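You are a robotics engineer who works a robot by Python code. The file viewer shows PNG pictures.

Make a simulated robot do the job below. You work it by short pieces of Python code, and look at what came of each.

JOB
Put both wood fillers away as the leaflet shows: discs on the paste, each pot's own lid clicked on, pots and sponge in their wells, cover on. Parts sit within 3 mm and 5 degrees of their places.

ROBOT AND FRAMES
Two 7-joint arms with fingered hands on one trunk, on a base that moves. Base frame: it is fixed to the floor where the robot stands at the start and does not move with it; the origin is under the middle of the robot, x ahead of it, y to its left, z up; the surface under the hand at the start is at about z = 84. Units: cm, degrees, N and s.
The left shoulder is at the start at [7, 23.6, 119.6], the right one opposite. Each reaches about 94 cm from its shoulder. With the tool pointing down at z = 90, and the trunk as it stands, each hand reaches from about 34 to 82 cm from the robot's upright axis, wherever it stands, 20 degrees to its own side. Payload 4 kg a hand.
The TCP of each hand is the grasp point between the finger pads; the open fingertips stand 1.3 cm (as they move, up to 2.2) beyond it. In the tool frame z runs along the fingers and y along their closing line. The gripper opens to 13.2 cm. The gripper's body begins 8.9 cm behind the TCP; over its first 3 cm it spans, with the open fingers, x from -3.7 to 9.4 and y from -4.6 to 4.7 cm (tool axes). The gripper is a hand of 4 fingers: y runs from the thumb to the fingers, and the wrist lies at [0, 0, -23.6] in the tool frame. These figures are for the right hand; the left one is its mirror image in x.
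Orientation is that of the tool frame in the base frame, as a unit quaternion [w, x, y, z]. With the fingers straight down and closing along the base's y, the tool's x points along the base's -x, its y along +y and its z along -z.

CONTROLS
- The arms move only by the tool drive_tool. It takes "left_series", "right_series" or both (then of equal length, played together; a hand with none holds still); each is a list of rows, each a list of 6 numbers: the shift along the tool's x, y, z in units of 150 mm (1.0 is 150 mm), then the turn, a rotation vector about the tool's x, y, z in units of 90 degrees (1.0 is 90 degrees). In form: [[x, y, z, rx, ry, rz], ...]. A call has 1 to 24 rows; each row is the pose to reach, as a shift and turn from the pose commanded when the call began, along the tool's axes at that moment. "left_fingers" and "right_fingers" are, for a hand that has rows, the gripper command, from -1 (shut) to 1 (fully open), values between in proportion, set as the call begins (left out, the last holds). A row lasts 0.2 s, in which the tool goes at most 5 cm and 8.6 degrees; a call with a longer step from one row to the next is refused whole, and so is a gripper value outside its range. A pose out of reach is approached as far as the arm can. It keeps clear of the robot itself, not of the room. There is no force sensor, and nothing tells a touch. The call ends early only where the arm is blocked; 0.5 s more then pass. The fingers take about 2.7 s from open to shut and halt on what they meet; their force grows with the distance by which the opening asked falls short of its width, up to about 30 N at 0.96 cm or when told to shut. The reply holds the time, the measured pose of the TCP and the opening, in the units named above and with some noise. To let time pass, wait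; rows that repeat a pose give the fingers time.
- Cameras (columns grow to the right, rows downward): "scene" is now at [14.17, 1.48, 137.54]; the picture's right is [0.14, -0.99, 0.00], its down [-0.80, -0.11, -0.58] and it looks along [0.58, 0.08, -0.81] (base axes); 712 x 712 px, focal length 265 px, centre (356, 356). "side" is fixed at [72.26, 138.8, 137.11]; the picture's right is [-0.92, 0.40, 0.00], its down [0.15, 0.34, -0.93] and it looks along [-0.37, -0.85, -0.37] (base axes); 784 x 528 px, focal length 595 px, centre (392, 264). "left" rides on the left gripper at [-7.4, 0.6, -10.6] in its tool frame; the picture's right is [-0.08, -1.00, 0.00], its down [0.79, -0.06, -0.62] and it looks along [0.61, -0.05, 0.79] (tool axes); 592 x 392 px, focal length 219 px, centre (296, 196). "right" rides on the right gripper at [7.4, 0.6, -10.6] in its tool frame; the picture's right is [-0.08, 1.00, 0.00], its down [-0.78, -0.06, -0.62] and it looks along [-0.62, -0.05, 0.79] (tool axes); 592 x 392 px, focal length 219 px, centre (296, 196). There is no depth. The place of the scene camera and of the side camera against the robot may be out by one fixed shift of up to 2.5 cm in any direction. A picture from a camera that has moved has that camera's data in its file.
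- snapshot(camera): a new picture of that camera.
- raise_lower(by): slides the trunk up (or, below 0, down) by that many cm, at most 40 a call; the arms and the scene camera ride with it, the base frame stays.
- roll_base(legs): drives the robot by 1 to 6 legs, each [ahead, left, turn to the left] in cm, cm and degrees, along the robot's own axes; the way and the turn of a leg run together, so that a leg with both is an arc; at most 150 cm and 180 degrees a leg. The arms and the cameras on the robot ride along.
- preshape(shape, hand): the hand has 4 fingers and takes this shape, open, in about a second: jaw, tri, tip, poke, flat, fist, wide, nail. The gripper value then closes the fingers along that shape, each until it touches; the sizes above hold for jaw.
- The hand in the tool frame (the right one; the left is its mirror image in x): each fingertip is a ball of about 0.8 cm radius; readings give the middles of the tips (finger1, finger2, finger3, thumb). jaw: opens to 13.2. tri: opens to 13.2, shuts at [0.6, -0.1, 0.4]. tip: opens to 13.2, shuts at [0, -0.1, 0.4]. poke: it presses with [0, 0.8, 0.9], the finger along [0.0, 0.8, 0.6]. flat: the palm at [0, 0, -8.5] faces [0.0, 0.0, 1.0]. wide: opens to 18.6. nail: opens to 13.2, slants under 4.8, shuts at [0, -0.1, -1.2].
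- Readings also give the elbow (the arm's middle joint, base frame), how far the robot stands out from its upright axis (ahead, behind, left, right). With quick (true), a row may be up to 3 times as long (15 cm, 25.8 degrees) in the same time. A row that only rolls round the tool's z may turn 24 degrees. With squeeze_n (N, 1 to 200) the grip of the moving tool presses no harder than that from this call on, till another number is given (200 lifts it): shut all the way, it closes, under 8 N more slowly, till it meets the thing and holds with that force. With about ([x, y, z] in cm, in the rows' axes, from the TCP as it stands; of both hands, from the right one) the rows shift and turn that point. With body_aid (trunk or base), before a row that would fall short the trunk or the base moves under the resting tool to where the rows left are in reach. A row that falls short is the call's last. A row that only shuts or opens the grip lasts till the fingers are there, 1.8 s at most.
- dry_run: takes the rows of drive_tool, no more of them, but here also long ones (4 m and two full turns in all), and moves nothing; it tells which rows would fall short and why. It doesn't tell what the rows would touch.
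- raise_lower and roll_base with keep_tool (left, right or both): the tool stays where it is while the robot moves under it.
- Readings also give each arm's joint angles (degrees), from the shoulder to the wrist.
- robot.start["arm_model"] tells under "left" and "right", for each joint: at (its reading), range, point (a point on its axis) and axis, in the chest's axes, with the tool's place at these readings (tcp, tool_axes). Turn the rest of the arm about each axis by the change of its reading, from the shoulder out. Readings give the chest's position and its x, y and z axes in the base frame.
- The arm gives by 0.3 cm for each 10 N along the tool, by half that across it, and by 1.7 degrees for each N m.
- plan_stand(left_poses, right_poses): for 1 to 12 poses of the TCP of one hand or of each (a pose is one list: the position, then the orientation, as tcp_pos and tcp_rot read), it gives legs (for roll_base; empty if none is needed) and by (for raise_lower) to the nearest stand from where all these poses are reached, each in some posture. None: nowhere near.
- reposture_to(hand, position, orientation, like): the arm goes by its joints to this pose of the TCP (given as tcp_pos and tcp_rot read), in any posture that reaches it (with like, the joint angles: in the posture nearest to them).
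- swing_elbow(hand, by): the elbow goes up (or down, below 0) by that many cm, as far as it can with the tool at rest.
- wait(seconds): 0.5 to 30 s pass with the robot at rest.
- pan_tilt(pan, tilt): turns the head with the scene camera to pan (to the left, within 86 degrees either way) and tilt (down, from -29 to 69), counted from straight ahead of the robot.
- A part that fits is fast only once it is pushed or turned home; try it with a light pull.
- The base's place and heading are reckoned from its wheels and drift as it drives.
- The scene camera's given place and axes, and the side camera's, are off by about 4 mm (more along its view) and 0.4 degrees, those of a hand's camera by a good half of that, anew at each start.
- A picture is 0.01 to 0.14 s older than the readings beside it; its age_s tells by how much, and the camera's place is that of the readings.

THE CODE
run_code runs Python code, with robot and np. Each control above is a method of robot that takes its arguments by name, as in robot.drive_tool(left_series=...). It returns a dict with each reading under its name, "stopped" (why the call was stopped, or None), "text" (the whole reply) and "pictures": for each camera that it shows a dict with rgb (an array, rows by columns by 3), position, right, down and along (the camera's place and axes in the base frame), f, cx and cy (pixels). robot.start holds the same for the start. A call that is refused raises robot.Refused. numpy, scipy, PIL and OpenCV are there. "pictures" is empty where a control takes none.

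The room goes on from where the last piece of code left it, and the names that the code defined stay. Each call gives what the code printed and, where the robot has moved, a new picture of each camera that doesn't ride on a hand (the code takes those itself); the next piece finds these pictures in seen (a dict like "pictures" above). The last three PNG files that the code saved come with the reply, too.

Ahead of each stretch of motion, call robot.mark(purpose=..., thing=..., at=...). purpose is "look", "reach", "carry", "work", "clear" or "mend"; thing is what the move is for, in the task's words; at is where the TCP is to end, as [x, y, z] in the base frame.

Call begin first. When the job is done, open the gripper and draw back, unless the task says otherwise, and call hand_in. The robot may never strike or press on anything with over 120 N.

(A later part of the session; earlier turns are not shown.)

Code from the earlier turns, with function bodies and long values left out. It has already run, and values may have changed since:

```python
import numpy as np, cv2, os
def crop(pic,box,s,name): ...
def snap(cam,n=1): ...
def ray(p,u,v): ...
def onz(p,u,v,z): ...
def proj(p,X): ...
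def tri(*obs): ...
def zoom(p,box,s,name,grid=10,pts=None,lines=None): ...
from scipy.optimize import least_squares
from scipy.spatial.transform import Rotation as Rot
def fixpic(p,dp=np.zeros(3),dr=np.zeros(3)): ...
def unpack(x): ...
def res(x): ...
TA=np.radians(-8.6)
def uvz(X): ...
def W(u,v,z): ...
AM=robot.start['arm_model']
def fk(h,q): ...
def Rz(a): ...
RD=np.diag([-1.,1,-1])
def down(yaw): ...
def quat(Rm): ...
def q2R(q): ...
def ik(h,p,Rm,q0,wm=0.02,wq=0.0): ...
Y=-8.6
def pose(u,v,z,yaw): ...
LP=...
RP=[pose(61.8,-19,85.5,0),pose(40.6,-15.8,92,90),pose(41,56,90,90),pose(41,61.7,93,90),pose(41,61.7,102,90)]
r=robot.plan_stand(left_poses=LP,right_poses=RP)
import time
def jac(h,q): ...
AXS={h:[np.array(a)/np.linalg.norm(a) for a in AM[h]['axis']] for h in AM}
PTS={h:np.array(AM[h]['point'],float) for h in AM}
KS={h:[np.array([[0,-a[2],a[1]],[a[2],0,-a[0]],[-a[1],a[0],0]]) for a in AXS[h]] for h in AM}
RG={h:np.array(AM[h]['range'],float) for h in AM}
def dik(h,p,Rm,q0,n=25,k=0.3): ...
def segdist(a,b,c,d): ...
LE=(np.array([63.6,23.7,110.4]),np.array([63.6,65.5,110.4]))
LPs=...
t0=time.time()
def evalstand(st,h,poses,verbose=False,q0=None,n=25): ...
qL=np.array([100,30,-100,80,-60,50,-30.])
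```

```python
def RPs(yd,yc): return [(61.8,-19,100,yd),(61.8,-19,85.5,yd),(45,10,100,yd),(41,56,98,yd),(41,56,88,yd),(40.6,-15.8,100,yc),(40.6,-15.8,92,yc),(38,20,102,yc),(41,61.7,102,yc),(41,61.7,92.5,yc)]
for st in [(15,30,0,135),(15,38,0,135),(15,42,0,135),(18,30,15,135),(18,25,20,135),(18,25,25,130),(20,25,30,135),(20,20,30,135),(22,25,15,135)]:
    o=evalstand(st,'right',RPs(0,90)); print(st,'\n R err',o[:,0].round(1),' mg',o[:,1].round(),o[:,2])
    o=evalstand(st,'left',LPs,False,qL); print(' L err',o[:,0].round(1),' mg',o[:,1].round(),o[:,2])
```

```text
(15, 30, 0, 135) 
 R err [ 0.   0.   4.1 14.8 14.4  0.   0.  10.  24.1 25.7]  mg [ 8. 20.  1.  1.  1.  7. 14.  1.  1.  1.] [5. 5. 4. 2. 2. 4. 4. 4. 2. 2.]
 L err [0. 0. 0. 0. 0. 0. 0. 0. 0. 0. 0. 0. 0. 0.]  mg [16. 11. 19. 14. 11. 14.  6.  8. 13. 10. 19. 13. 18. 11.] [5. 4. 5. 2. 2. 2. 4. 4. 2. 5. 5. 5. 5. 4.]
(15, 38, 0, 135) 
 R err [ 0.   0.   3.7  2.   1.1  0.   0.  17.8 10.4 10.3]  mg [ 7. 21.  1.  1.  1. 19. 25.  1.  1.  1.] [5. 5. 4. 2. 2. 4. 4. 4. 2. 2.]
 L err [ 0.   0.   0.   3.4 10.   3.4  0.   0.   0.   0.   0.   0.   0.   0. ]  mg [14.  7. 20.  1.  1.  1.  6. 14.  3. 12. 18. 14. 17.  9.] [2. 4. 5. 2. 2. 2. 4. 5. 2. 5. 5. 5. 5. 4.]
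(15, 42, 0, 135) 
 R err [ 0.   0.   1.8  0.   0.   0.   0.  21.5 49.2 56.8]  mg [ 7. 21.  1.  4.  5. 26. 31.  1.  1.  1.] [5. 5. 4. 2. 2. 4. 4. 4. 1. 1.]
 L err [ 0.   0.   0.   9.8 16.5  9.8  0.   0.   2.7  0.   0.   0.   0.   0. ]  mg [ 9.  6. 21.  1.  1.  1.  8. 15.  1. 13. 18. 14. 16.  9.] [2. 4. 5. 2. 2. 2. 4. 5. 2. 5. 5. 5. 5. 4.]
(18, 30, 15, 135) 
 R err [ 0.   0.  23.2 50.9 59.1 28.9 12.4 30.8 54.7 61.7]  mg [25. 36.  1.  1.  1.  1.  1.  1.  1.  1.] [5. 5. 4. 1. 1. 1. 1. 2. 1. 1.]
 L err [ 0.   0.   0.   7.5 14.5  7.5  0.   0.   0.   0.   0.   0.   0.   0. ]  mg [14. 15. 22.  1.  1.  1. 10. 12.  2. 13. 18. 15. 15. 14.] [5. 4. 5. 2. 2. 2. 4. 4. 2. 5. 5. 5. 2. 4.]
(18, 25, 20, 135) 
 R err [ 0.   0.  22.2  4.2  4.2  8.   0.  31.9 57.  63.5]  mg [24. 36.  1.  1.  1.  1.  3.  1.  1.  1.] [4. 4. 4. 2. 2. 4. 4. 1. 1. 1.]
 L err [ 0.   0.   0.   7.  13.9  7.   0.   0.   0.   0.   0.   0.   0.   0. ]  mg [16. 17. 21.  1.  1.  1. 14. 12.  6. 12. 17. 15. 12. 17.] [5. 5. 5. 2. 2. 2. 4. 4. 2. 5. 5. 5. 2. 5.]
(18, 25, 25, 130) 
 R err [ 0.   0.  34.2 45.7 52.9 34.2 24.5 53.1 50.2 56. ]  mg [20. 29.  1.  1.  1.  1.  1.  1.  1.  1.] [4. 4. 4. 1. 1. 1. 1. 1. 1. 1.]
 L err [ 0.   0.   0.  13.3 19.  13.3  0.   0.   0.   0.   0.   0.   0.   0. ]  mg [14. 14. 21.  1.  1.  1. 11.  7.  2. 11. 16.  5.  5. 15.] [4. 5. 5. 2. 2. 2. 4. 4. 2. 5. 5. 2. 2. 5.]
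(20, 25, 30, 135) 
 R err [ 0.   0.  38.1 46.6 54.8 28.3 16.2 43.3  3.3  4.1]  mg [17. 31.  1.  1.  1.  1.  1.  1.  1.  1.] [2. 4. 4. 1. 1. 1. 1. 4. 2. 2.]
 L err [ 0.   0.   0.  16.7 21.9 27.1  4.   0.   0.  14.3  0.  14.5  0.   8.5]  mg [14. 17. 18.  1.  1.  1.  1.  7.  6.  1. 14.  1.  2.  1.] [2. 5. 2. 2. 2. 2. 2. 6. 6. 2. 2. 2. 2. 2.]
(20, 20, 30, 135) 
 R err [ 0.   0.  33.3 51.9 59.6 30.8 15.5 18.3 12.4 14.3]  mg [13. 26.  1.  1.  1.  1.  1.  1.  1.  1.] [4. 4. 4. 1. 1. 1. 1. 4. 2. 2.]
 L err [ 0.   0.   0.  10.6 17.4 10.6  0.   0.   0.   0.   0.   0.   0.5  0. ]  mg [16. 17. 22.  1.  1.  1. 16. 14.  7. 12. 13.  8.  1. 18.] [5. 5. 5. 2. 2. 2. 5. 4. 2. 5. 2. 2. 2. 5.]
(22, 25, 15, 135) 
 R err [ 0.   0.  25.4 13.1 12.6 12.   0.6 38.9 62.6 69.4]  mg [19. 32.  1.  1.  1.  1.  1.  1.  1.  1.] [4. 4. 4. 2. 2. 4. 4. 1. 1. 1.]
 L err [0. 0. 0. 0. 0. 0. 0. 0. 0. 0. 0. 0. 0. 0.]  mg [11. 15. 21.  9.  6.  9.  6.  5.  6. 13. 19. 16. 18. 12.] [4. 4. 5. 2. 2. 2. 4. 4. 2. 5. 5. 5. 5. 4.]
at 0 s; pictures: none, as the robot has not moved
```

```python
t0=time.time()
xs=np.arange(10,80,5.); ys=np.arange(-90,36,5.); zs=np.array([-60,-52,-44,-36,-28,-20.])
MG=np.full((len(xs),len(ys),len(zs)),-20.)
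q00=np.array([80,20,-105,80,-62,0,0.])
for k,z in enumerate(zs):
    for i,x in enumerate(xs):
        for j,y in enumerate(ys):
            if np.linalg.norm([x-7,y+23.6,z+23.6])>74: continue
            az=np.degrees(np.arctan2(y+23.6,x-7))
            q0=q00.copy(); q0[1]=np.clip(35-az*0.8,-10,110)
            q,err,mg,_=dik('right',np.array([x,y,z]),down(az+90),q0,n=18)
            MG[i,j,k]=mg[:6].min() if err<0.3 else -min(err,20)
print(time.time()-t0)
for k in [1,2,3]:
    print('z',zs[k]); print('     ',' '.join('%3d'%y for y in ys))
    for i in range(len(xs))[::-1]: print('%3d  '%xs[i],' '.join('%3d'%m if m>0 else '  .' for m in MG[i,:,k]))
```

```text
26.263049364089966
z -52.0
      -90 -85 -80 -75 -70 -65 -60 -55 -50 -45 -40 -35 -30 -25 -20 -15 -10  -5   0   5  10  15  20  25  30  35
 75     .   .   .   .   .   .   .   .   .   .   .   .   .   .   .   .   .   .   .   .   .   .   .   .   .   .
 70     .   .   .   .   .   .   .   .   .   .   .   .   .   .   .   .   .   .   .   .   .   .   .   .   .   .
 65     .   .   .   .   .   .   .   .   .   9  16  18  18  18  17  17  17   8   .   .   .   .   .   .   .   .
 60     .   .   .   .   .   .   .  13  19  19  19  19  19  19  19  18  18  17  14   .   .   .   .   .   .   .
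 55     .   .   .   .   .   2  20  20  20  20  20  20  19  19  19  19  18  18  17  14   2   .   .   .   .   .
 50     .   .   .   .   6  21  21  21  21  21  20  20  20  19  19  19  18  18  18  17  10   .   .   .   .   .
 45     .   .   .   5  22  23  23  23  22  22  21  20  20  19  19  18  18  18  18  17  13   5   .   .   .   .
 40     .   .   .  19  24  25  25  25  24  23  22  21  20  19  18  18  18  18  17  17  14   7   .   .   .   .
 35     .   .  13  26  28  29  29  29  28  26  24  22  20  18  18  17  17  17  17  17  14   7   .   .   .   .
 30     .   .  25  31  34  35  35  34  33  29  25  21  19  18  17  16  16  16  16  16  12   6   .   .   .   .
 25     .  13  34  38  40  41  41  36  29  23  19  15  13  12  13  15  14  15  15  14  10   4   .   .   .   .
 20     .  21  44  47  48  46  40  32  25  19  14  10   8   7   8  10  13  13  13  12   7   1   .   .   .   .
 15     .  34  51  48  45  42  37  29  22  16  11   7   4   4   4   6  10  11  11   7   3   .   .   .   .   .
 10     .  42  47  45  42  40  35  27  20  14   9   5   2   1   2   5   7   8   6   2   .   .   .   .   .   .
z -44.0
      -90 -85 -80 -75 -70 -65 -60 -55 -50 -45 -40 -35 -30 -25 -20 -15 -10  -5   0   5  10  15  20  25  30  35
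 75     .   .   .   .   .   .   .   .   .   .   .   .   .   .   .   .   .   .   .   .   .   .   .   .   .   .
 70     .   .   .   .   .   .   .   .   .   .   .   6  12  16  14   8   .   .   .   .   .   .   .   .   .   .
 65     .   .   .   .   .   .   .   .  11  14  15  15  15  15  15  15  15  14   5   .   .   .   .   .   .   .
 60     .   .   .   .   .   .   7  14  15  15  16  16  16  16  16  16  16  16  15  10   .   .   .   .   .   .
 55     .   .   .   .   .  15  15  15  16  16  16  16  16  16  17  17  17  17  17  16   8   .   .   .   .   .
 50     .   .   .   .  16  15  15  15  15  15  16  16  16  16  16  17  17  17  17  17  12   3   .   .   .   .
 45     .   .   .  14  15  15  15  15  15  15  15  15  15  16  16  17  17  17  18  17  14   6   .   .   .   .
 40     .   .   6  16  16  15  15  15  15  14  14  14  15  15  16  16  17  17  18  18  14   7   .   .   .   .
 35     .   .  17  16  16  17  17  17  16  15  14  14  14  14  15  15  16  17  18  18  13   6   .   .   .   .
 30     .  10  17  19  21  22  22  22  20  18  15  11   8   7   7   9  12  17  17  17  11   5   .   .   .   .
 25     .  17  21  25  27  28  28  28  20  14   8   4   1   .   .   2   6  11  17  14   8   2   .   .   .   .
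 20     7  22  29  32  33  34  32  23  15   9   3   .   .   .   .   .   1   6  13   9   4   .   .   .   .   .
 15    12  34  37  38  34  31  28  20  12   5   .   .   .   .   .   .   .   2   7   3   .   .   .   .   .   .
 10    20  45  39  33  29  26  24  18  10   3   .   .   .   .   .   .   .   1   .   .   .   .   .   .   .   .
z -36.0
      -90 -85 -80 -75 -70 -65 -60 -55 -50 -45 -40 -35 -30 -25 -20 -15 -10  -5   0   5  10  15  20  25  30  35
 75     .   .   .   .   .   .   .   .   .   .   .   .   .   .   .   .   .   .   .   .   .   .   .   .   .   .
 70     .   .   .   .   .   .   .   .   .   .   5  10  10  11  11  11  10   .   .   .   .   .   .   .   .   .
 65     .   .   .   .   .   .   .   .   9  11  12  12  13  13  14  14  14  13  11   .   .   .   .   .   .   .
 60     .   .   .   .   .   .  10  10  11  12  12  13  13  14  15  15  15  15  15  12   1   .   .   .   .   .
 55     .   .   .   .   .   9  10  10  11  11  12  13  13  14  15  15  16  16  17  16   9   .   .   .   .   .
 50     .   .   .   .   8   9   9   9   9  10  11  12  13  14  15  16  16  17  17  17  13   4   .   .   .   .
 45     .   .   .   8   8   7   7   7   7   8   9  11  12  13  15  16  17  18  18  18  15   7   .   .   .   .
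 40     .   .   5   7   5   4   3   3   4   5   7   9  11  13  14  16  17  18  19  19  15   7   .   .   .   .
 35     .   .   7   4   2  14  17  15   5   1   4   7   8   7   7   9  12  17  19  20  14   7   .   .   .   .
 30     .   5   4  19  22  23  23  22  19  12   1   2   .   .   .   1   4   9  16  18  11   5   .   .   .   .
 25     .   7  22  24  26  26  26  21  13   6   .   .   .   .   .   .   .   2   9  14   8   2   .   .   .   .
 20     1  23  26  28  28  28  25  16   8   1   .   .   .   .   .   .   .   .   4   9   3   .   .   .   .   .
 15     6  27  29  30  25  22  20  13   5   .   .   .   .   .   .   .   .   .   1   2   .   .   .   .   .   .
 10    33  30  31  25  20  16  13  11   2   .   .   .   .   .   .   .   .   .   .   .   .   .   .   .   .   .
at 0 s; pictures: none, as the robot has not moved
```

```python
from scipy.interpolate import RegularGridInterpolator as RGI
itp=RGI((xs,ys,zs),MG,bounds_error=False,fill_value=-20)
def marg(st,h,pts):
    u,v,hd,zc=st; pts=np.array(pts,float)
    loc=(pts-[u,v,zc])@Rz(hd)
    if h=='left': loc[:,1]*=-1
    loc[:,2]=np.clip(loc[:,2],-60,-20)
    return itp(loc).min()
jobs={'ppot':[(38.4,33.2,87.5),(41,67.5,88),(41,67.5,96)],
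'wpot':[(74.5,25.2,87.5),(74.5,25.2,112),(41,56,88),(41,56,96)],
'd1':[(36.7,43.4,85.5),(41,67.5,88),(41,67.5,96)],
'd2':[(61.8,-19,85.5),(61.8,-19,95),(41,56,88),(41,56,96)],
'plid':[(41.5,21.8,85.3),(41,67.5,89),(41,67.5,96)],
'wlid':[(73.8,56,85.3),(73.8,56,112),(41,56,89),(41,56,96)],
'sp':[(75.2,41.6,86),(75.2,41.6,112),(41,61.7,86),(41,61.7,96)],
'cov':[(40.6,-15.8,92),(40.6,-15.8,100),(41,61.7,92.5),(41,61.7,100)]}
out=[]
for u in range(4,26,3):
  for v in range(16,50,3):
    if np.hypot(u-36,v-67.5)<37: continue
    for hd in range(-10,45,5):
      for zc in (130,137,144):
        st=(u,v,hd,zc)
        m={n:max((marg(st,'left',p),'L'),(marg(st,'right',p),'R')) for n,p in jobs.items()}
        out.append((st,m))
def show(keys,n=8):
    for st,m in sorted(out,key=lambda a:-min(a[1][k][0] for k in keys))[:n]:
        print(st,{k:'%s%d'%(v[1],v[0]) for k,v in m.items()})
    print()
show(list(jobs)); show(['ppot','wpot','d1']); show(['d2','plid','wlid','sp','cov']);show(['d2','wlid','sp','cov']); show(['ppot','wpot','d1','d2','plid','wlid','sp'])
```

```text
(7, 43, 20, 137) {'ppot': 'R10', 'wpot': 'R7', 'd1': 'R12', 'd2': 'R17', 'plid': 'R12', 'wlid': 'R5', 'sp': 'R10', 'cov': 'R17'}
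(7, 40, 20, 130) {'ppot': 'R2', 'wpot': 'R6', 'd1': 'L14', 'd2': 'R16', 'plid': 'R3', 'wlid': 'R2', 'sp': 'R9', 'cov': 'R13'}
(4, 46, 20, 130) {'ppot': 'R1', 'wpot': 'R4', 'd1': 'R10', 'd2': 'R5', 'plid': 'R8', 'wlid': 'R6', 'sp': 'R7', 'cov': 'R19'}
(7, 43, 15, 130) {'ppot': 'R3', 'wpot': 'R7', 'd1': 'L14', 'd2': 'R4', 'plid': 'R6', 'wlid': 'R1', 'sp': 'R9', 'cov': 'R15'}
(4, 43, 20, 130) {'ppot': 'R3', 'wpot': 'R5', 'd1': 'R13', 'd2': 'R7', 'plid': 'R8', 'wlid': 'R1', 'sp': 'R7', 'cov': 'R18'}
(10, 40, 15, 130) {'ppot': 'L4', 'wpot': 'R8', 'd1': 'L10', 'd2': 'R6', 'plid': 'R1', 'wlid': 'R4', 'sp': 'R9', 'cov': 'R10'}
(10, 37, 20, 130) {'ppot': 'L4', 'wpot': 'R7', 'd1': 'L14', 'd2': 'R16', 'plid': 'R0', 'wlid': 'R6', 'sp': 'R10', 'cov': 'R9'}
(7, 43, 20, 130) {'ppot': 'R0', 'wpot': 'R5', 'd1': 'R10', 'd2': 'R14', 'plid': 'R3', 'wlid': 'R6', 'sp': 'R9', 'cov': 'R14'}

(13, 16, -5, 144) {'ppot': 'L18', 'wpot': 'L14', 'd1': 'L20', 'd2': 'R-20', 'plid': 'L17', 'wlid': 'L9', 'sp': 'L12', 'cov': 'L-18'}
(13, 16, 0, 144) {'ppot': 'L18', 'wpot': 'L14', 'd1': 'L22', 'd2': 'R-20', 'plid': 'L17', 'wlid': 'L10', 'sp': 'L13', 'cov': 'R-20'}
(13, 16, -10, 144) {'ppot': 'L17', 'wpot': 'L14', 'd1': 'L19', 'd2': 'R-20', 'plid': 'L18', 'wlid': 'L8', 'sp': 'L11', 'cov': 'L-14'}
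(10, 19, -10, 144) {'ppot': 'L19', 'wpot': 'L13', 'd1': 'L21', 'd2': 'R-20', 'plid': 'L18', 'wlid': 'L9', 'sp': 'L12', 'cov': 'L-18'}
(16, 16, 0, 144) {'ppot': 'L17', 'wpot': 'L13', 'd1': 'L19', 'd2': 'R-20', 'plid': 'L16', 'wlid': 'L10', 'sp': 'L13', 'cov': 'R-20'}
(16, 16, 5, 144) {'ppot': 'L17', 'wpot': 'L13', 'd1': 'L21', 'd2': 'R-20', 'plid': 'L16', 'wlid': 'L11', 'sp': 'L13', 'cov': 'R-20'}
(19, 16, 10, 144) {'ppot': 'L16', 'wpot': 'L13', 'd1': 'L21', 'd2': 'R-20', 'plid': 'L15', 'wlid': 'L12', 'sp': 'L14', 'cov': 'R-20'}
(10, 16, -10, 144) {'ppot': 'L19', 'wpot': 'L13', 'd1': 'L21', 'd2': 'R-20', 'plid': 'L19', 'wlid': 'L8', 'sp': 'L11', 'cov': 'L-14'}

(7, 43, 20, 137) {'ppot': 'R10', 'wpot': 'R7', 'd1': 'R12', 'd2': 'R17', 'plid': 'R12', 'wlid': 'R5', 'sp': 'R10', 'cov': 'R17'}
(4, 46, 20, 130) {'ppot': 'R1', 'wpot': 'R4', 'd1': 'R10', 'd2': 'R5', 'plid': 'R8', 'wlid': 'R6', 'sp': 'R7', 'cov': 'R19'}
(7, 43, 20, 130) {'ppot': 'R0', 'wpot': 'R5', 'd1': 'R10', 'd2': 'R14', 'plid': 'R3', 'wlid': 'R6', 'sp': 'R9', 'cov': 'R14'}
(7, 40, 20, 130) {'ppot': 'R2', 'wpot': 'R6', 'd1': 'L14', 'd2': 'R16', 'plid': 'R3', 'wlid': 'R2', 'sp': 'R9', 'cov': 'R13'}
(7, 43, 15, 130) {'ppot': 'R3', 'wpot': 'R7', 'd1': 'L14', 'd2': 'R4', 'plid': 'R6', 'wlid': 'R1', 'sp': 'R9', 'cov': 'R15'}
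(4, 43, 20, 130) {'ppot': 'R3', 'wpot': 'R5', 'd1': 'R13', 'd2': 'R7', 'plid': 'R8', 'wlid': 'R1', 'sp': 'R7', 'cov': 'R18'}
(10, 40, 15, 130) {'ppot': 'L4', 'wpot': 'R8', 'd1': 'L10', 'd2': 'R6', 'plid': 'R1', 'wlid': 'R4', 'sp': 'R9', 'cov': 'R10'}
(10, 37, 20, 130) {'ppot': 'L4', 'wpot': 'R7', 'd1': 'L14', 'd2': 'R16', 'plid': 'R0', 'wlid': 'R6', 'sp': 'R10', 'cov': 'R9'}

(7, 43, 20, 130) {'ppot': 'R0', 'wpot': 'R5', 'd1': 'R10', 'd2': 'R14', 'plid': 'R3', 'wlid': 'R6', 'sp': 'R9', 'cov': 'R14'}
(10, 37, 20, 130) {'ppot': 'L4', 'wpot': 'R7', 'd1': 'L14', 'd2': 'R16', 'plid': 'R0', 'wlid': 'R6', 'sp': 'R10', 'cov': 'R9'}
(7, 43, 20, 137) {'ppot': 'R10', 'wpot': 'R7', 'd1': 'R12', 'd2': 'R17', 'plid': 'R12', 'wlid': 'R5', 'sp': 'R10', 'cov': 'R17'}
(4, 46, 20, 130) {'ppot': 'R1', 'wpot': 'R4', 'd1': 'R10', 'd2': 'R5', 'plid': 'R8', 'wlid': 'R6', 'sp': 'R7', 'cov': 'R19'}
(10, 40, 10, 137) {'ppot': 'L8', 'wpot': 'R11', 'd1': 'L12', 'd2': 'R12', 'plid': 'R-5', 'wlid': 'L4', 'sp': 'R5', 'cov': 'R5'}
(10, 40, 15, 130) {'ppot': 'L4', 'wpot': 'R8', 'd1': 'L10', 'd2': 'R6', 'plid': 'R1', 'wlid': 'R4', 'sp': 'R9', 'cov': 'R10'}
(10, 40, 10, 130) {'ppot': 'L6', 'wpot': 'R9', 'd1': 'L6', 'd2': 'R4', 'plid': 'R-4', 'wlid': 'L8', 'sp': 'R5', 'cov': 'R5'}
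(7, 43, 5, 130) {'ppot': 'L7', 'wpot': 'R8', 'd1': 'L7', 'd2': 'R8', 'plid': 'R-4', 'wlid': 'L4', 'sp': 'R3', 'cov': 'R6'}

(13, 37, 30, 144) {'ppot': 'R11', 'wpot': 'R8', 'd1': 'L14', 'd2': 'R17', 'plid': 'R11', 'wlid': 'R12', 'sp': 'R13', 'cov': 'R-20'}
(10, 37, 25, 137) {'ppot': 'R7', 'wpot': 'R7', 'd1': 'L15', 'd2': 'R17', 'plid': 'R7', 'wlid': 'R11', 'sp': 'R11', 'cov': 'R-20'}
(10, 40, 30, 144) {'ppot': 'R15', 'wpot': 'R7', 'd1': 'R15', 'd2': 'R17', 'plid': 'R15', 'wlid': 'R11', 'sp': 'R12', 'cov': 'R-20'}
(10, 34, 35, 144) {'ppot': 'R13', 'wpot': 'R7', 'd1': 'L14', 'd2': 'R17', 'plid': 'R13', 'wlid': 'R7', 'sp': 'R12', 'cov': 'R-20'}
(7, 43, 30, 144) {'ppot': 'R17', 'wpot': 'R7', 'd1': 'R17', 'd2': 'R17', 'plid': 'R17', 'wlid': 'R11', 'sp': 'R11', 'cov': 'R-20'}
(10, 40, 20, 137) {'ppot': 'R6', 'wpot': 'R8', 'd1': 'L14', 'd2': 'R17', 'plid': 'R6', 'wlid': 'R9', 'sp': 'R12', 'cov': 'R-20'}
(7, 37, 35, 144) {'ppot': 'R17', 'wpot': 'R6', 'd1': 'R17', 'd2': 'R17', 'plid': 'R17', 'wlid': 'R6', 'sp': 'R11', 'cov': 'R-20'}
(10, 34, 30, 137) {'ppot': 'R8', 'wpot': 'R6', 'd1': 'L15', 'd2': 'R17', 'plid': 'R8', 'wlid': 'R10', 'sp': 'R11', 'cov': 'R-20'}
at 0 s; pictures: none, as the robot has not moved
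```

```python
print(robot.snapshot(camera='right').keys())
tray=lambda v,z,y:(41,v,z,y)
seqs={
'ppot':[(38.4,33.2,100,0),(38.4,33.2,87.8,0),(38.4,33.2,94,0),tray(67.5,96,20),tray(67.5,88.3,20),tray(67.5,100,20)],
'wpot':[(50,45,116,-30),(74.5,25.2,116,-90),(74.5,25.2,87.8,-90),(74.5,25.2,116,-90),(45,45,116,0),tray(56,96,20),tray(56,88.3,20),tray(56,96,20)],
'd1':[(36.7,43.4,95,20),(36.7,43.4,85.7,20),tray(67.5,95,20),tray(67.5,88.5,20),tray(67.5,96,20)],
'd2':[(48,20,100,0),(61.9,-19.1,100,0),(61.9,-19.1,85.7,0),(55,-10,100,0),(45,20,98,0),tray(56,95,20),tray(56,88.5,20)],
'plid':[(41.5,21.8,95,0),(41.5,21.8,85.3,0),tray(67.5,95,20),tray(67.5,89.5,20)],
'wlid':[(50,60,116,60),(73.8,56,116,90),(73.8,56,85.3,90),(73.8,56,116,90),(50,56,116,60),tray(56,89.5,20)],
'sp':[(50,50,116,0),(75.2,41.6,116,-7),(75.2,41.6,86,-7),(75.2,41.6,116,-7),(50,56,116,60),tray(61.7,86.5,90),tray(61.7,98,90)],
'cov':[(46,20,102,90),(40.6,-15.8,102,82),(40.6,-15.8,92,82),(40.6,-15.8,100,82),(46,20,100,90),tray(61.7,100,90),tray(61.7,92.5,90)]}
allp=sum(seqs.values(),[])
st=(9,41,27,143)
o=evalstand(st,'right',allp,True)
```

```text
dict_keys(['stopped', 'text', 'taken', 'pictures'])
(38.4, 33.2, 100, 0) err 5.8 [  85.   42. -122.  143.  -73.  -32.  129.] cl 25.7 elbow [ 60.  16. 139.]
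(38.4, 33.2, 87.8, 0) err 0.0 [  52.   49. -106.  128.  -66.  -47.   99.] cl 18.6 elbow [ 54.  10. 127.]
(38.4, 33.2, 94, 0) err 0.0 [  70.   46. -118.  139.  -71.  -40.  117.] cl 22.0 elbow [ 58.  13. 133.]
(41, 67.5, 96, 20) err 0.0 [  84.   -7. -113.   87.  -68.   -5.  101.] cl 24.5 elbow [ 53.  44. 138.]
(41, 67.5, 88.3, 20) err 0.0 [  70.   -7. -110.   75.  -68.  -14.   90.] cl 22.0 elbow [ 51.  44. 130.]
(41, 67.5, 100, 20) err 0.0 [  91.   -7. -113.   92.  -67.    0.  105.] cl 26.3 elbow [ 53.  45. 142.]
(50, 45, 116, -30) err 0.0 [ 119.   35. -115.  133.  -69.   12.  152.] cl 32.2 elbow [ 58.  19. 156.]
(74.5, 25.2, 116, -90) err 0.0 [ 123.   60. -129.   96.  -78.   15.  149.] cl 31.2 elbow [ 55.   5. 152.]
(74.5, 25.2, 87.8, -90) err 0.0 [ 59.  54. -85.  71. -65. -10. 131.] cl 10.9 elbow [ 56.   8. 131.]
(74.5, 25.2, 116, -90) err 0.0 [ 123.   60. -129.   96.  -78.   15.  149.] cl 31.2 elbow [ 55.   5. 152.]
(45, 45, 116, 0) err 0.0 [ 120.   31. -112.  140.  -67.   12.  134.] cl 34.6 elbow [ 58.  22. 157.]
(41, 56, 96, 20) err 0.0 [  85.    8. -116.  111.  -67.  -13.  108.] cl 24.4 elbow [ 58.  37. 139.]
(41, 56, 88.3, 20) err 0.0 [  71.   10. -114.  100.  -67.  -23.   96.] cl 19.9 elbow [ 56.  35. 131.]
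(41, 56, 96, 20) err 0.0 [  85.    8. -116.  111.  -67.  -13.  108.] cl 24.4 elbow [ 58.  37. 139.]
(36.7, 43.4, 95, 20) err 0.0 [  80.   20. -121.  132.  -69.  -29.  115.] cl 24.4 elbow [ 60.  29. 136.]
(36.7, 43.4, 85.7, 20) err 0.0 [  60.   26. -114.  116.  -67.  -40.   94.] cl 16.7 elbow [ 56.  24. 126.]
(41, 67.5, 95, 20) err 0.0 [  82.   -7. -113.   86.  -68.   -6.  100.] cl 24.1 elbow [ 53.  44. 137.]
(41, 67.5, 88.5, 20) err 0.0 [  71.   -7. -110.   76.  -68.  -14.   90.] cl 22.2 elbow [ 51.  44. 131.]
(41, 67.5, 96, 20) err 0.0 [  84.   -7. -113.   87.  -68.   -5.  101.] cl 24.5 elbow [ 53.  44. 138.]
(48, 20, 100, 0) err 0.0 [ 62.  89. -93. 140. -70. -24.  74.] cl 20.8 elbow [ 45.  -6. 141.]
(61.9, -19.1, 100, 0) err 0.0 [ 37. 103. -82.  74. -49.  21.   7.] cl 44.7 elbow [ 40.  -9. 147.]
(61.9, -19.1, 85.7, 0) err 0.0 [ 20.  84. -81.  55. -33.  25.  11.] cl 39.4 elbow [ 44.  -6. 137.]
(55, -10, 100, 0) err 0.0 [ 16. 115. -77. 104. -29.  12.  27.] cl 37.2 elbow [ 39.  -8. 155.]
(45, 20, 98, 0) err 0.0 [ 21.  88. -58. 142. -67. -30.  74.] cl 22.0 elbow [ 44.  -7. 140.]
(41, 56, 95, 20) err 0.0 [  83.    8. -116.  110.  -67.  -15.  107.] cl 24.1 elbow [ 58.  36. 138.]
(41, 56, 88.5, 20) err 0.0 [  71.   10. -114.  100.  -67.  -22.   97.] cl 20.0 elbow [ 56.  35. 131.]
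(41.5, 21.8, 95, 0) err 0.0 [ 42.  81. -89. 141. -62. -39.  77.] cl 22.6 elbow [ 46.  -5. 137.]
(41.5, 21.8, 85.3, 0) err 0.0 [ 21.  74. -80. 125. -44. -43.  58.] cl 18.7 elbow [ 45.  -4. 131.]
(41, 67.5, 95, 20) err 0.0 [  82.   -7. -113.   86.  -68.   -6.  100.] cl 24.1 elbow [ 53.  44. 137.]
(41, 67.5, 89.5, 20) err 0.0 [  72.   -7. -111.   77.  -68.  -13.   92.] cl 22.8 elbow [ 52.  44. 132.]
(50, 60, 116, 60) err 0.0 [ 116.   11. -114.  109.  -65.   19.   63.] cl 32.2 elbow [ 56.  34. 157.]
(73.8, 56, 116, 90) err 0.0 [ 110.   15. -123.   68.  -71.   28.  -11.] cl 31.0 elbow [ 58.  32. 153.]
(73.8, 56, 85.3, 90) err 0.1 [  68.   -3. -120.   16.  -59.   19.  -32.] cl 9.3 elbow [ 52.  41. 129.]
(73.8, 56, 116, 90) err 0.0 [ 110.   15. -123.   68.  -71.   28.  -11.] cl 31.0 elbow [ 58.  32. 153.]
(50, 56, 116, 60) err 0.0 [ 117.   17. -114.  116.  -65.   17.   64.] cl 32.2 elbow [ 57.  30. 158.]
(41, 56, 89.5, 20) err 0.0 [  73.    9. -114.  102.  -67.  -21.   98.] cl 20.8 elbow [ 57.  35. 132.]
(50, 50, 116, 0) err 0.0 [ 118.   27. -115.  126.  -66.   14.  124.] cl 32.2 elbow [ 58.  24. 157.]
(75.2, 41.6, 116, -7) err 0.0 [ 114.   37. -124.   85.  -73.   21.   80.] cl 31.4 elbow [ 59.  19. 154.]
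(75.2, 41.6, 86, -7) err 0.0 [ 68.  30. -99.  55. -62.  -4.  59.] cl 11.6 elbow [ 59.  23. 131.]
(75.2, 41.6, 116, -7) err 0.0 [ 114.   37. -124.   85.  -73.   21.   80.] cl 31.4 elbow [ 59.  19. 154.]
(50, 56, 116, 60) err 0.0 [ 117.   17. -114.  116.  -65.   17.   64.] cl 32.2 elbow [ 57.  30. 158.]
(41, 61.7, 86.5, 90) err 0.0 [  68.    2. -112.   86.  -66.  -20.   21.] cl 19.8 elbow [ 54.  39. 129.]
(41, 61.7, 98, 90) err 0.0 [  89.    1. -115.  103.  -66.   -6.   38.] cl 25.2 elbow [ 56.  41. 141.]
(46, 20, 102, 90) err 2.7 [ 61.  90. -89. 143. -73. -23. -11.] cl 22.4 elbow [ 44.  -7. 142.]
(40.6, -15.8, 102, 82) err 0.0 [  18.  126. -104.  112.   -7.   12.  -65.] cl 48.2 elbow [ 34.  -7. 160.]
(40.6, -15.8, 92, 82) err 0.0 [ -6. 108. -95. 101.  10.   6. -55.] cl 46.0 elbow [ 42.  -7. 150.]
(40.6, -15.8, 100, 82) err 0.0 [-12. 120. -94. 110.  16.  10. -54.] cl 47.6 elbow [ 43.  -4. 157.]
(46, 20, 100, 90) err 0.3 [-42. 100.   3. 143. -58. -25. -13.] cl 22.2 elbow [ 47.  -5. 145.]
(41, 61.7, 100, 90) err 35.7 [-65. 146.  58. 121. -52.  -6.  47.] cl 26.7 elbow [ 59.  20. 154.]
(41, 61.7, 92.5, 90) err 43.3 [-65. 146.  51. 119. -45. -14.  44.] cl 23.4 elbow [ 59.  20. 154.]
at 0 s; pictures: none, as the robot has not moved
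```

```python
def rel_row(p0,R0,p,Rm):
    return list(R0.T@(np.asarray(p)-p0)/15)+list(np.degrees(Rot.from_matrix(R0.T@Rm).as_rotvec())/90)
p_now=np.array(robot.start['right_tcp_pos']); R_now=q2R(robot.start['right_tcp_rot'])
def emu(st,poses,h='right'):
    u,v,hd,zc=st; rows=[]
    for (pu,pv,pz,yaw) in poses:
        p=Rz(hd).T@np.array([pu-u,pv-v,0])+[0,0.26,pz-zc+119.63]
        rows.append(rel_row(p_now,R_now,p,Rz(hd).T@down(yaw)))
    try: r=robot.dry_run(right_series=rows); return r['text']
    except robot.Refused as e: return 'REF '+str(e)
st=(9,41,27,143)
for k,s in seqs.items():
    print(k,emu(st,[(42,45,105,20)]+s))
```

```text
ppot right hand would fall short: row 2 (row 2: joint 4, 5 at its end (1 is at the shoulder); short by 7.3 cm and 11.0 degrees; another posture of the arm reaches the last pose; with body_aid the robot looks for a place from which the rows are in reach)
right fingertips at the last pose, as now bent (base frame): [[38.9, 16.8, 76.2], [41.2, 16.5, 76.2], [43.5, 16.2, 76.2], [39.4, 1.7, 76.3]]
wpot every row is in reach
right fingertips at the last pose, as now bent (base frame): [[33.7, 6.6, 72.2], [36.0, 6.3, 72.2], [38.3, 6.0, 72.2], [34.2, -8.5, 72.3]]
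d1 every row is in reach
right fingertips at the last pose, as now bent (base frame): [[38.9, 16.8, 72.2], [41.2, 16.5, 72.2], [43.5, 16.2, 72.2], [39.4, 1.7, 72.3]]
d2 right hand would fall short: row 2 (row 2: joint 4, 5 at its end (1 is at the shoulder); short by 16.3 cm and 13.0 degrees; another posture of the arm reaches the last pose; with body_aid the robot looks for a place from which the rows are in reach)
right fingertips at the last pose, as now bent (base frame): [[33.7, 6.6, 64.7], [36.0, 6.3, 64.7], [38.3, 6.0, 64.7], [34.2, -8.5, 64.8]]
plid right hand would fall short: row 2 (row 2: joint 4, 5 at its end (1 is at the shoulder); short by 15.7 cm and 13.0 degrees; another posture of the arm reaches the last pose; with body_aid the robot looks for a place from which the rows are in reach)
right fingertips at the last pose, as now bent (base frame): [[38.9, 16.8, 65.7], [41.2, 16.5, 65.7], [43.5, 16.2, 65.7], [39.4, 1.7, 65.8]]
wlid every row is in reach
right fingertips at the last pose, as now bent (base frame): [[33.7, 6.6, 65.7], [36.0, 6.3, 65.7], [38.3, 6.0, 65.7], [34.2, -8.5, 65.8]]
sp every row is in reach
right fingertips at the last pose, as now bent (base frame): [[30.0, 5.3, 74.2], [31.1, 7.4, 74.2], [32.1, 9.4, 74.2], [44.4, 0.6, 74.3]]
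cov right hand would fall short: row 2, 3, 4, 5, 6, 7 (row 2: joint 4, 5 at its end (1 is at the shoulder); short by 18.8 cm and 52.0 degrees; another posture of the arm reaches the last pose; with body_aid the robot looks for a place from which the rows are in reach)
right fingertips at the last pose, as now bent (base frame): [[30.0, 5.3, 68.7], [31.1, 7.4, 68.7], [32.1, 9.4, 68.7], [44.4, 0.6, 68.8]]
at 0 s; pictures: scene, side
```

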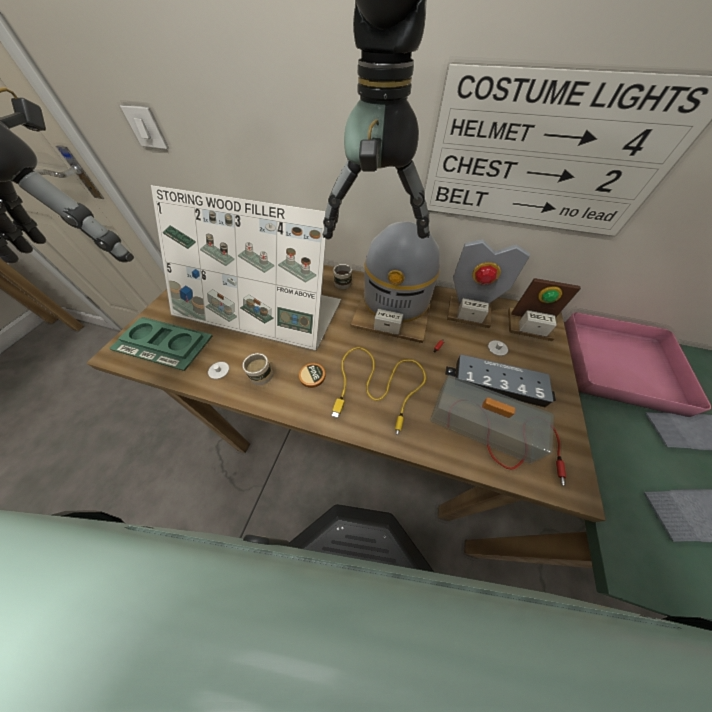

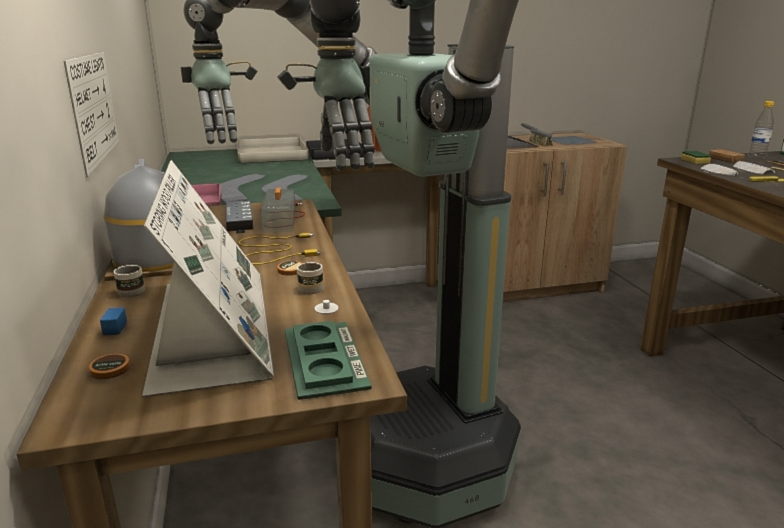

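```python
jobs2={'ppot':[[(38.4,33.2,87.5),(38.4,33.2,95),(41,67.5,88),(41,67.5,96)]],
'wpot':[[(74.5,25.2,87.5),(74.5,25.2,114)],[(44,45,112),(41,56,88),(41,56,96)]],
'd1':[[(36.7,43.4,85.5),(36.7,43.4,93),(41,67.5,88),(41,67.5,96)]],
'd2':[[(61.8,-19,85.5),(61.8,-19,95)],[(47,18,95),(44,30,95),(41,56,88),(41,56,96)]],
'plid':[[(41.5,21.8,85.3),(41.5,21.8,93),(41,67.5,89),(41,67.5,96)]],
'wlid':[[(73.8,56,85.3),(73.8,56,114)],[(41,56,89),(41,56,96)]],
'sp':[[(75.2,41.6,86),(75.2,41.6,114)],[(41,61.7,86),(41,61.7,96)]],
'cov':[[(40.6,-15.8,92),(40.6,-15.8,97),(43,15,98),(43,28,99)],[(41,61.7,92.5),(41,61.7,101)]]}
ZC=np.array([122,128,134,140,145.])
def bestm(u,v,hd,h,groups):
    ms=[];zz=[]
    for g in groups:
        g=np.array(g,float); loc=(g-[u,v,0])@Rz(hd)
        if h=='left': loc[:,1]*=-1
        A=np.repeat(loc[None],len(ZC),0); A[:,:,2]=np.clip(A[:,:,2]-ZC[:,None],-60,-20)
        m=itp(A).min(1); ms.append(m.max()); zz.append(int(ZC[m.argmax()]))
    return (min(ms),h[0].upper(),zz)
out=[]
for u in range(2,18,2):
  for v in range(34,54,2):
    if np.hypot(u-33.5,v-66.5)<34: continue
    for hd in range(-5,26,5):
        m={n:max(bestm(u,v,hd,'left',p),bestm(u,v,hd,'right',p)) for n,p in jobs2.items()}
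        out.append(((u,v,hd),m))
for st,m in sorted(out,key=lambda a:-min(x[0] for x in a[1].values()))[:14]:
    print(st,' '.join('%s:%s%d%s'%(k,v[1],v[0],v[2]) for k,v in m.items()))
```

```text
(6, 46, 20) ppot:R10[145] wpot:R9[145, 145] d1:R15[145] d2:R16[140, 145] plid:R15[145] wlid:R8[134, 128] sp:R12[145, 122] cov:R9[145, 122]
(8, 42, 20) ppot:R10[145] wpot:R10[145, 145] d1:L12[145] d2:R15[145, 145] plid:R10[145] wlid:R7[134, 122] sp:R12[145, 122] cov:R7[145, 122]
(4, 46, 20) ppot:R13[145] wpot:R9[145, 145] d1:R16[145] d2:R11[140, 145] plid:R16[145] wlid:R6[122, 122] sp:R10[140, 122] cov:R11[145, 122]
(8, 44, 20) ppot:R9[145] wpot:R8[145, 145] d1:R13[145] d2:R14[145, 145] plid:R13[145] wlid:R9[134, 122] sp:R12[145, 122] cov:R6[145, 122]
(4, 48, 20) ppot:R12[145] wpot:R9[145, 145] d1:R16[145] d2:R6[134, 145] plid:R17[145] wlid:R7[122, 145] sp:R9[140, 122] cov:R12[145, 122]
(6, 44, 20) ppot:R11[145] wpot:R10[145, 145] d1:R14[145] d2:R16[140, 145] plid:R14[145] wlid:R6[122, 122] sp:R12[145, 122] cov:R9[145, 122]
(8, 44, 15) ppot:R8[145] wpot:R11[145, 145] d1:L13[145] d2:R15[140, 145] plid:R8[145] wlid:R6[122, 122] sp:R11[140, 122] cov:R9[145, 122]
(8, 40, 20) ppot:R7[145] wpot:R10[145, 145] d1:L15[122] d2:R15[145, 145] plid:R7[145] wlid:R5[122, 122] sp:R12[145, 122] cov:R8[145, 122]
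(4, 44, 20) ppot:R13[145] wpot:R10[145, 145] d1:R14[145] d2:R16[140, 145] plid:R14[145] wlid:R4[122, 122] sp:R9[140, 122] cov:R12[145, 122]
(6, 42, 20) ppot:R11[145] wpot:R10[145, 145] d1:L13[145] d2:R16[145, 145] plid:R11[145] wlid:R4[122, 122] sp:R11[140, 122] cov:R10[145, 122]
(8, 42, 15) ppot:R5[145] wpot:R11[145, 145] d1:L15[140] d2:R15[145, 145] plid:R5[145] wlid:R3[122, 122] sp:R12[140, 122] cov:R10[145, 122]
(6, 46, 15) ppot:R12[145] wpot:R10[145, 145] d1:R12[145] d2:R11[140, 145] plid:R12[145] wlid:R3[122, 122] sp:R10[140, 122] cov:R11[145, 122]
(2, 48, 20) ppot:R14[145] wpot:R9[145, 145] d1:R16[145] d2:R3[134, 145] plid:R17[145] wlid:R5[122, 122] sp:R7[140, 122] cov:R13[145, 122]
(10, 38, 20) ppot:L4[145] wpot:R11[145, 145] d1:L15[140] d2:R14[145, 145] plid:R3[145] wlid:R7[122, 122] sp:R12[145, 122] cov:R5[145, 122]
at 0 s; pictures: none, as the robot has not moved
```

```python
def emuL(st,poses):
    u,v,hd,zc=st; rows=[]
    for (pu,pv,pz,yaw) in poses:
        loc=Rz(hd).T@np.array([pu-u,pv-v,0]); loc[1]*=-1
        p=loc+[0,0.26,pz-zc+119.63]
        rows.append(rel_row(p_now,R_now,p,down(180-(yaw-hd))))
    try: r=robot.dry_run(right_series=rows); return r['text'].split('\n')[0]
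    except robot.Refused as e: return 'REF '+str(e)
seqL={
'ppot':[(38.4,33.2,100,120),(38.4,33.2,87.8,120),(38.4,33.2,94,120),tray(67.5,96,120),tray(67.5,88.3,120),tray(67.5,100,120),(46,55,114,100),(74.5,27,116,90),(74.5,25.2,87.8,90)],
'wpot':[(74.5,25.2,116,90),(74.5,25.2,87.8,90),(74.5,25.2,117,90),(50,42,117,100),tray(56,96,100),tray(56,88.3,100),tray(56,96,100),(36.7,43.4,95,100),(36.7,43.4,85.7,100),tray(67.5,95,100),tray(67.5,88.5,100),tray(67.5,100,100)],
'plid':[(41.5,21.8,95,100),(41.5,21.8,85.3,100),tray(67.5,95,100),tray(67.5,89.5,100),(48,60,114,90),(73.8,56,114,90),(73.8,56,85.3,90),(73.8,56,114,90),(50,56,114,90),tray(56,96,90),tray(56,89.5,90)],
'sp':[tray(56,96,90),(50,50,114,130),(75.2,41.6,114,173),(75.2,41.6,86,173),(75.2,41.6,115,173),(50,54,115,120),tray(61.7,96,90),tray(61.7,86.5,90),tray(61.7,98,90)]}
for st in [(14,20,3,142),(16,22,5,142),(12,20,0,142),(12,22,0,140)]:
    print(st)
    for k,s in seqL.items(): print('  ',k,emuL(st,s))
o=evalstand((14,20,3,142),'left',sum(seqL.values(),[]),True,qL)
```

```text
(14, 20, 3, 142)
   ppot every row is in reach
   wpot every row is in reach
   plid every row is in reach
   sp every row is in reach
(16, 22, 5, 142)
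   ppot right hand would fall short: row 7 (row 7: joint 4, 5 at its end (1 is at the shoulder); short by 4.8 cm and 5.0 degrees; another posture of the arm reaches the last pose; with body_aid the robot looks for a place from which the rows are in reach)
   wpot right hand would fall short: row 5 (row 5: joint 4, 5 at its end (1 is at the shoulder); short by 21.2 cm and 0.0 degrees; another posture of the arm reaches the last pose; with body_aid the robot looks for a place from which the rows are in reach)
   plid every row is in reach
   sp every row is in reach
(12, 20, 0, 142)
   ppot right hand would fall short: row 7, 8, 9 (row 7: joint 5 at its end (1 is at the shoulder); short by 9.7 cm and 10.0 degrees; another posture of the arm reaches the last pose; with body_aid the robot looks for a place from which the rows are in reach)
   wpot every row is in reach
   plid right hand would fall short: row 5 (row 5: joint 3, 5 at its end (1 is at the shoulder); short by 5.5 cm and 2.0 degrees; another posture of the arm reaches the last pose; with body_aid the robot looks for a place from which the rows are in reach)
   sp every row is in reach
(12, 22, 0, 140)
   ppot right hand would fall short: row 7, 8, 9 (row 7: joint 5 at its end (1 is at the shoulder); short by 11.7 cm and 12.0 degrees; another posture of the arm reaches the last pose; with body_aid the robot looks for a place from which the rows are in reach)
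   wpot every row is in reach
   plid right hand would fall short: row 5 (row 5: joint 3, 5 at its end (1 is at the shoulder); short by 4.7 cm and 2.0 degrees; another posture of the arm reaches the last pose; with body_aid the robot looks for a place from which the rows are in reach)
   sp every row is in reach
(38.4, 33.2, 100, 120) err 0.0 [  91.   22. -121.  142.  -70.  -23.   53.] cl 28.5 elbow [ 52.  56. 141.]
(38.4, 33.2, 87.8, 120) err 0.0 [  65.   29. -117.  124.  -68.  -39.   30.] cl 21.4 elbow [ 47.  59. 128.]
(38.4, 33.2, 94, 120) err 0.0 [  79.   24. -121.  134.  -70.  -32.   44.] cl 25.1 elbow [ 51.  57. 134.]
(41, 67.5, 96, 120) err 0.0 [ 54.  93. -87. 121. -60. -15. -39.] cl 24.5 elbow [ 19.  79. 141.]
(41, 67.5, 88.3, 120) err 0.0 [ 36.  85. -80. 111. -49. -18. -44.] cl 22.7 elbow [ 22.  78. 138.]
(41, 67.5, 100, 120) err 0.0 [ 27.  97. -56. 125. -63. -10. -35.] cl 26.3 elbow [ 19.  78. 145.]
(46, 55, 114, 100) err 0.0 [ 134.   73. -132.  141.  -81.    8.  -20.] cl 32.4 elbow [ 28.  77. 149.]
(74.5, 27, 116, 90) err 0.0 [ 112.    5. -121.   72.  -69.   30.  -26.] cl 31.2 elbow [ 53.  45. 154.]
(74.5, 25.2, 87.8, 90) err 0.0 [  71.   -6. -106.   32.  -67.    1.  -51.] cl 11.0 elbow [ 52.  39. 130.]
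(74.5, 25.2, 116, 90) err 0.0 [ 112.    2. -121.   70.  -69.   30.  -25.] cl 31.2 elbow [ 53.  44. 153.]
(74.5, 25.2, 87.8, 90) err 0.0 [  71.   -6. -106.   32.  -67.    1.  -51.] cl 11.0 elbow [ 52.  39. 130.]
(74.5, 25.2, 117, 90) err 0.0 [ 113.    2. -121.   70.  -69.   32.  -25.] cl 32.1 elbow [ 52.  44. 154.]
(50, 42, 117, 100) err 0.0 [ 126.   46. -119.  138.  -71.   15.    6.] cl 33.1 elbow [ 41.  68. 156.]
(41, 56, 96, 100) err 0.0 [ 65.  80. -99. 132. -67. -25. -35.] cl 24.4 elbow [ 26.  78. 138.]
(41, 56, 88.3, 100) err 0.0 [ 43.  75. -87. 121. -57. -31. -46.] cl 21.9 elbow [ 27.  77. 133.]
(41, 56, 96, 100) err 0.0 [ 63.  80. -96. 132. -68. -25. -35.] cl 24.4 elbow [ 26.  78. 138.]
(36.7, 43.4, 95, 100) err 0.0 [  74.   53. -117.  141.  -71.  -37.    1.] cl 26.6 elbow [ 40.  71. 134.]
(36.7, 43.4, 85.7, 100) err 0.0 [ 45.  55. -98. 125. -63. -46. -23.] cl 22.6 elbow [ 34.  71. 126.]
(41, 67.5, 95, 100) err 0.0 [ 43.  92. -78. 120. -58. -15. -59.] cl 24.1 elbow [ 20.  79. 141.]
(41, 67.5, 88.5, 100) err 0.0 [ 32.  85. -75. 111. -50. -18. -64.] cl 22.7 elbow [ 22.  78. 138.]
(41, 67.5, 100, 100) err 0.0 [ 23.  98. -53. 125. -62. -10. -55.] cl 26.3 elbow [ 19.  78. 145.]
(41.5, 21.8, 95, 100) err 0.0 [  85.    3. -119.  121.  -67.  -19.   33.] cl 23.7 elbow [ 54.  44. 137.]
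(41.5, 21.8, 85.3, 100) err 0.0 [  65.    7. -116.  106.  -68.  -31.   15.] cl 18.5 elbow [ 51.  47. 126.]
(41, 67.5, 95, 100) err 0.0 [ 53.  92. -87. 120. -59. -15. -60.] cl 24.1 elbow [ 20.  79. 141.]
(41, 67.5, 89.5, 100) err 0.0 [ 37.  87. -80. 113. -51. -18. -63.] cl 22.8 elbow [ 22.  78. 138.]
(48, 60, 114, 90) err 1.3 [ 139.   78. -137.  132.  -83.    7.  -42.] cl 31.3 elbow [ 26.  78. 148.]
(73.8, 56, 114, 90) err 0.0 [ 111.   37. -125.   76.  -73.   22.  -56.] cl 29.1 elbow [ 47.  64. 151.]
(73.8, 56, 85.3, 90) err 0.0 [  68.   27. -100.   42.  -62.    1.  -76.] cl 10.2 elbow [ 49.  58. 130.]
(73.8, 56, 114, 90) err 0.0 [ 111.   37. -125.   76.  -73.   22.  -56.] cl 29.1 elbow [ 47.  64. 151.]
(50, 56, 114, 90) err 0.0 [ 130.   70. -131.  132.  -80.    8.  -34.] cl 30.4 elbow [ 30.  76. 150.]
(41, 56, 96, 90) err 0.0 [ 65.  80. -99. 132. -67. -25. -45.] cl 24.4 elbow [ 26.  78. 138.]
(41, 56, 89.5, 90) err 0.0 [ 45.  75. -87. 123. -59. -30. -54.] cl 22.3 elbow [ 27.  77. 134.]
(41, 56, 96, 90) err 0.0 [ 63.  80. -97. 132. -68. -25. -45.] cl 24.4 elbow [ 26.  78. 138.]
(50, 50, 114, 130) err 0.0 [ 125.   60. -125.  136.  -75.    9.   19.] cl 30.4 elbow [ 35.  73. 152.]
(75.2, 41.6, 114, 173) err 0.0 [ 110.   22. -122.   77.  -71.   24.   44.] cl 29.6 elbow [ 51.  56. 152.]
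(75.2, 41.6, 86, 173) err 0.0 [  70.   14. -102.   43.  -64.   -1.   21.] cl 11.6 elbow [ 52.  51. 130.]
(75.2, 41.6, 115, 173) err 0.0 [ 111.   22. -122.   77.  -71.   25.   44.] cl 30.5 elbow [ 51.  56. 153.]
(50, 54, 115, 120) err 0.0 [ 131.   66. -130.  134.  -78.   10.    0.] cl 31.3 elbow [ 32.  75. 151.]
(41, 61.7, 96, 90) err 0.0 [ 58.  88. -90. 127. -64. -20. -58.] cl 24.4 elbow [ 22.  78. 140.]
(41, 61.7, 86.5, 90) err 0.0 [ 36.  79. -82. 114. -51. -25. -68.] cl 22.2 elbow [ 24.  77. 135.]
(41, 61.7, 98, 90) err 0.0 [ 43.  89. -72. 130. -67. -18. -56.] cl 25.2 elbow [ 21.  78. 140.]
at 0 s; pictures: scene, side
```

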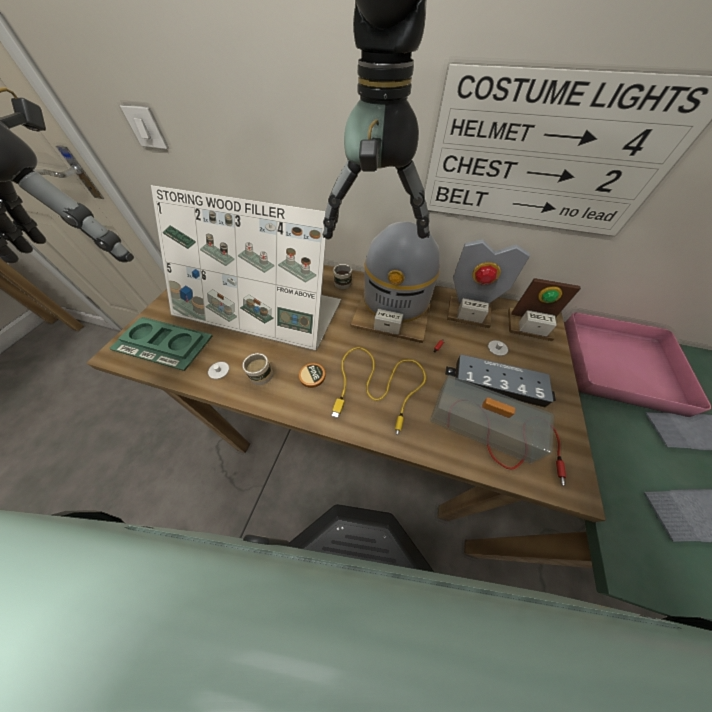

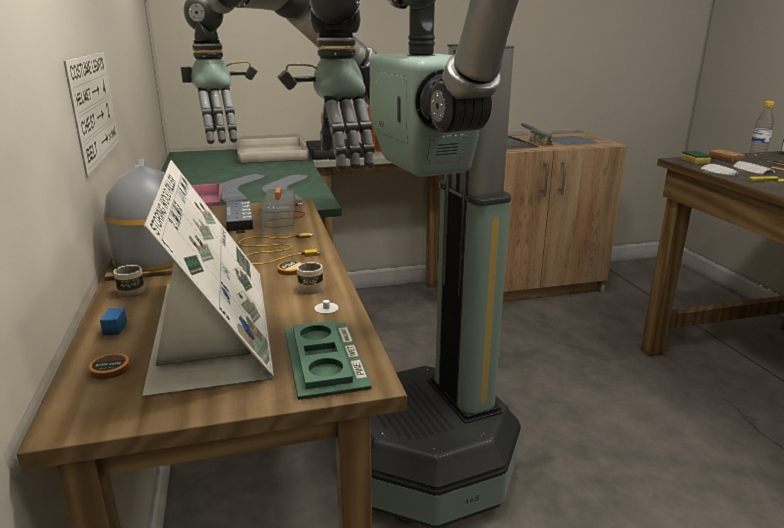

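```python
LOG=[]
ST={}
def upd(r,show=True,hands=('left','right')):
    global last
    last=r; LOG.append({k:v for k,v in r.items() if k!='pictures'})
    for h in ('left','right'):
        if h+'_tcp_pos' in r:
            ST[h]=dict(p=np.array(r[h+'_tcp_pos']),R=q2R(r[h+'_tcp_rot']),gap=r[h+'_finger_gap'],tips=np.array(r[h+'_fingertips']),q=np.array(r[h+'_joint angles']))
    if show:
        print('t',r['t'],'stopped',r['stopped'],'base',r['robot x, y, heading'],'chest z',r['chest position'][2])
        for h in hands:
            s=ST[h]; Rm=s['R']
            yaw=np.degrees(np.arctan2(-Rm[0,1],Rm[1,1]))-np.degrees(TA)
            print(' ',h,'uvz',uvz(s['p']),'yaw %.1f'%yaw,'tilt',np.degrees(uvz(Rm[:,2])[:2]),'gap',s['gap'],'q',s['q'].round(),'\n     tips',s['tips'].tolist())
    return r
robot.mark(purpose='reach',thing='pine pot',at=[43.0,27.0,87.8])
r=upd(robot.raise_lower(by=23))
r=upd(robot.roll_base(legs=[[16.2,19.1,-4.4]]))
print(r['text'])
```

```text
t 3.2 stopped None base [-0.03, 0.26, -0.2] chest z 142.44
  left uvz [ 34.39  49.74 138.59] yaw 8.6 tilt [-0.11 -0.02] gap 13.17 q [  -0.  144.    4.  108.  -70.   52. -150.] 
     tips [[-2.4, 7.35, 0.5], [0.01, 7.47, 0.6], [2.3, 7.34, 0.47], [-0.02, -7.61, 0.39]]
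  right uvz [ 54.81  11.99 136.9 ] yaw 8.6 tilt [0. 0.] gap 13.19 q [ 133.   -8. -119.   61.  -84.   53.   61.] 
     tips [[2.3, 7.44, 0.46], [0.02, 7.41, 0.47], [-2.31, 7.38, 0.48], [0.01, -7.46, 0.38]]
t 5.7 stopped None base [17.14, 19.39, -4.3] chest z 142.44
  left uvz [ 52.16  68.74 138.46] yaw 4.2 tilt [-0.33 -0.15] gap 13.17 q [  -0.  144.    4.  108.  -70.   52. -150.] 
     tips [[-2.4, 7.35, 0.5], [0.01, 7.47, 0.6], [2.3, 7.34, 0.47], [-0.02, -7.61, 0.39]]
  right uvz [ 69.62  29.71 136.73] yaw 4.4 tilt [-0.19 -0.37] gap 13.19 q [ 133.   -8. -119.   61.  -84.   53.   61.] 
     tips [[2.3, 7.44, 0.46], [0.02, 7.41, 0.47], [-2.31, 7.38, 0.48], [0.01, -7.46, 0.38]]
t: 5.7
left_tcp_pos: [61.85, 60.17, 138.46]
left_tcp_rot: [-0.003, 0.038, 0.999, -0.001]
left_finger_gap: 13.17
left_shape: jaw
left_fingertips: [[-2.4, 7.35, 0.5], [0.01, 7.47, 0.6], [2.3, 7.34, 0.47], [-0.02, -7.61, 0.39]]
left_joint angles: [-0.3, 144.5, 4.5, 108.0, -69.7, 51.9, -149.5]
left_elbow: [30.78, 61.94, 170.92]
right_tcp_pos: [73.28, 18.97, 136.73]
right_tcp_rot: [-0.002, 0.037, 0.999, -0.003]
right_finger_gap: 13.19
right_shape: jaw
right_fingertips: [[2.3, 7.44, 0.46], [0.02, 7.41, 0.47], [-2.31, 7.38, 0.48], [0.01, -7.46, 0.38]]
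right_joint angles: [133.2, -8.3, -118.8, 61.4, -84.1, 53.4, 61.1]
right_elbow: [48.69, 1.11, 164.67]
trunk travel left (down, up): [-90.4, 3.6]
robot x, y, heading: [17.14, 19.39, -4.3]
stands out: [61.6, 28.8, 52.6, 29.6]
chest position: [17.74, 19.62, 142.44]
chest axes: [[0.9972, -0.0749, -0.0048], [0.0749, 0.9972, -0.0035], [0.0051, 0.0031, 1.0]]
head pan, tilt: [8.0, 54.1]
at 6 s; pictures: scene, side
```

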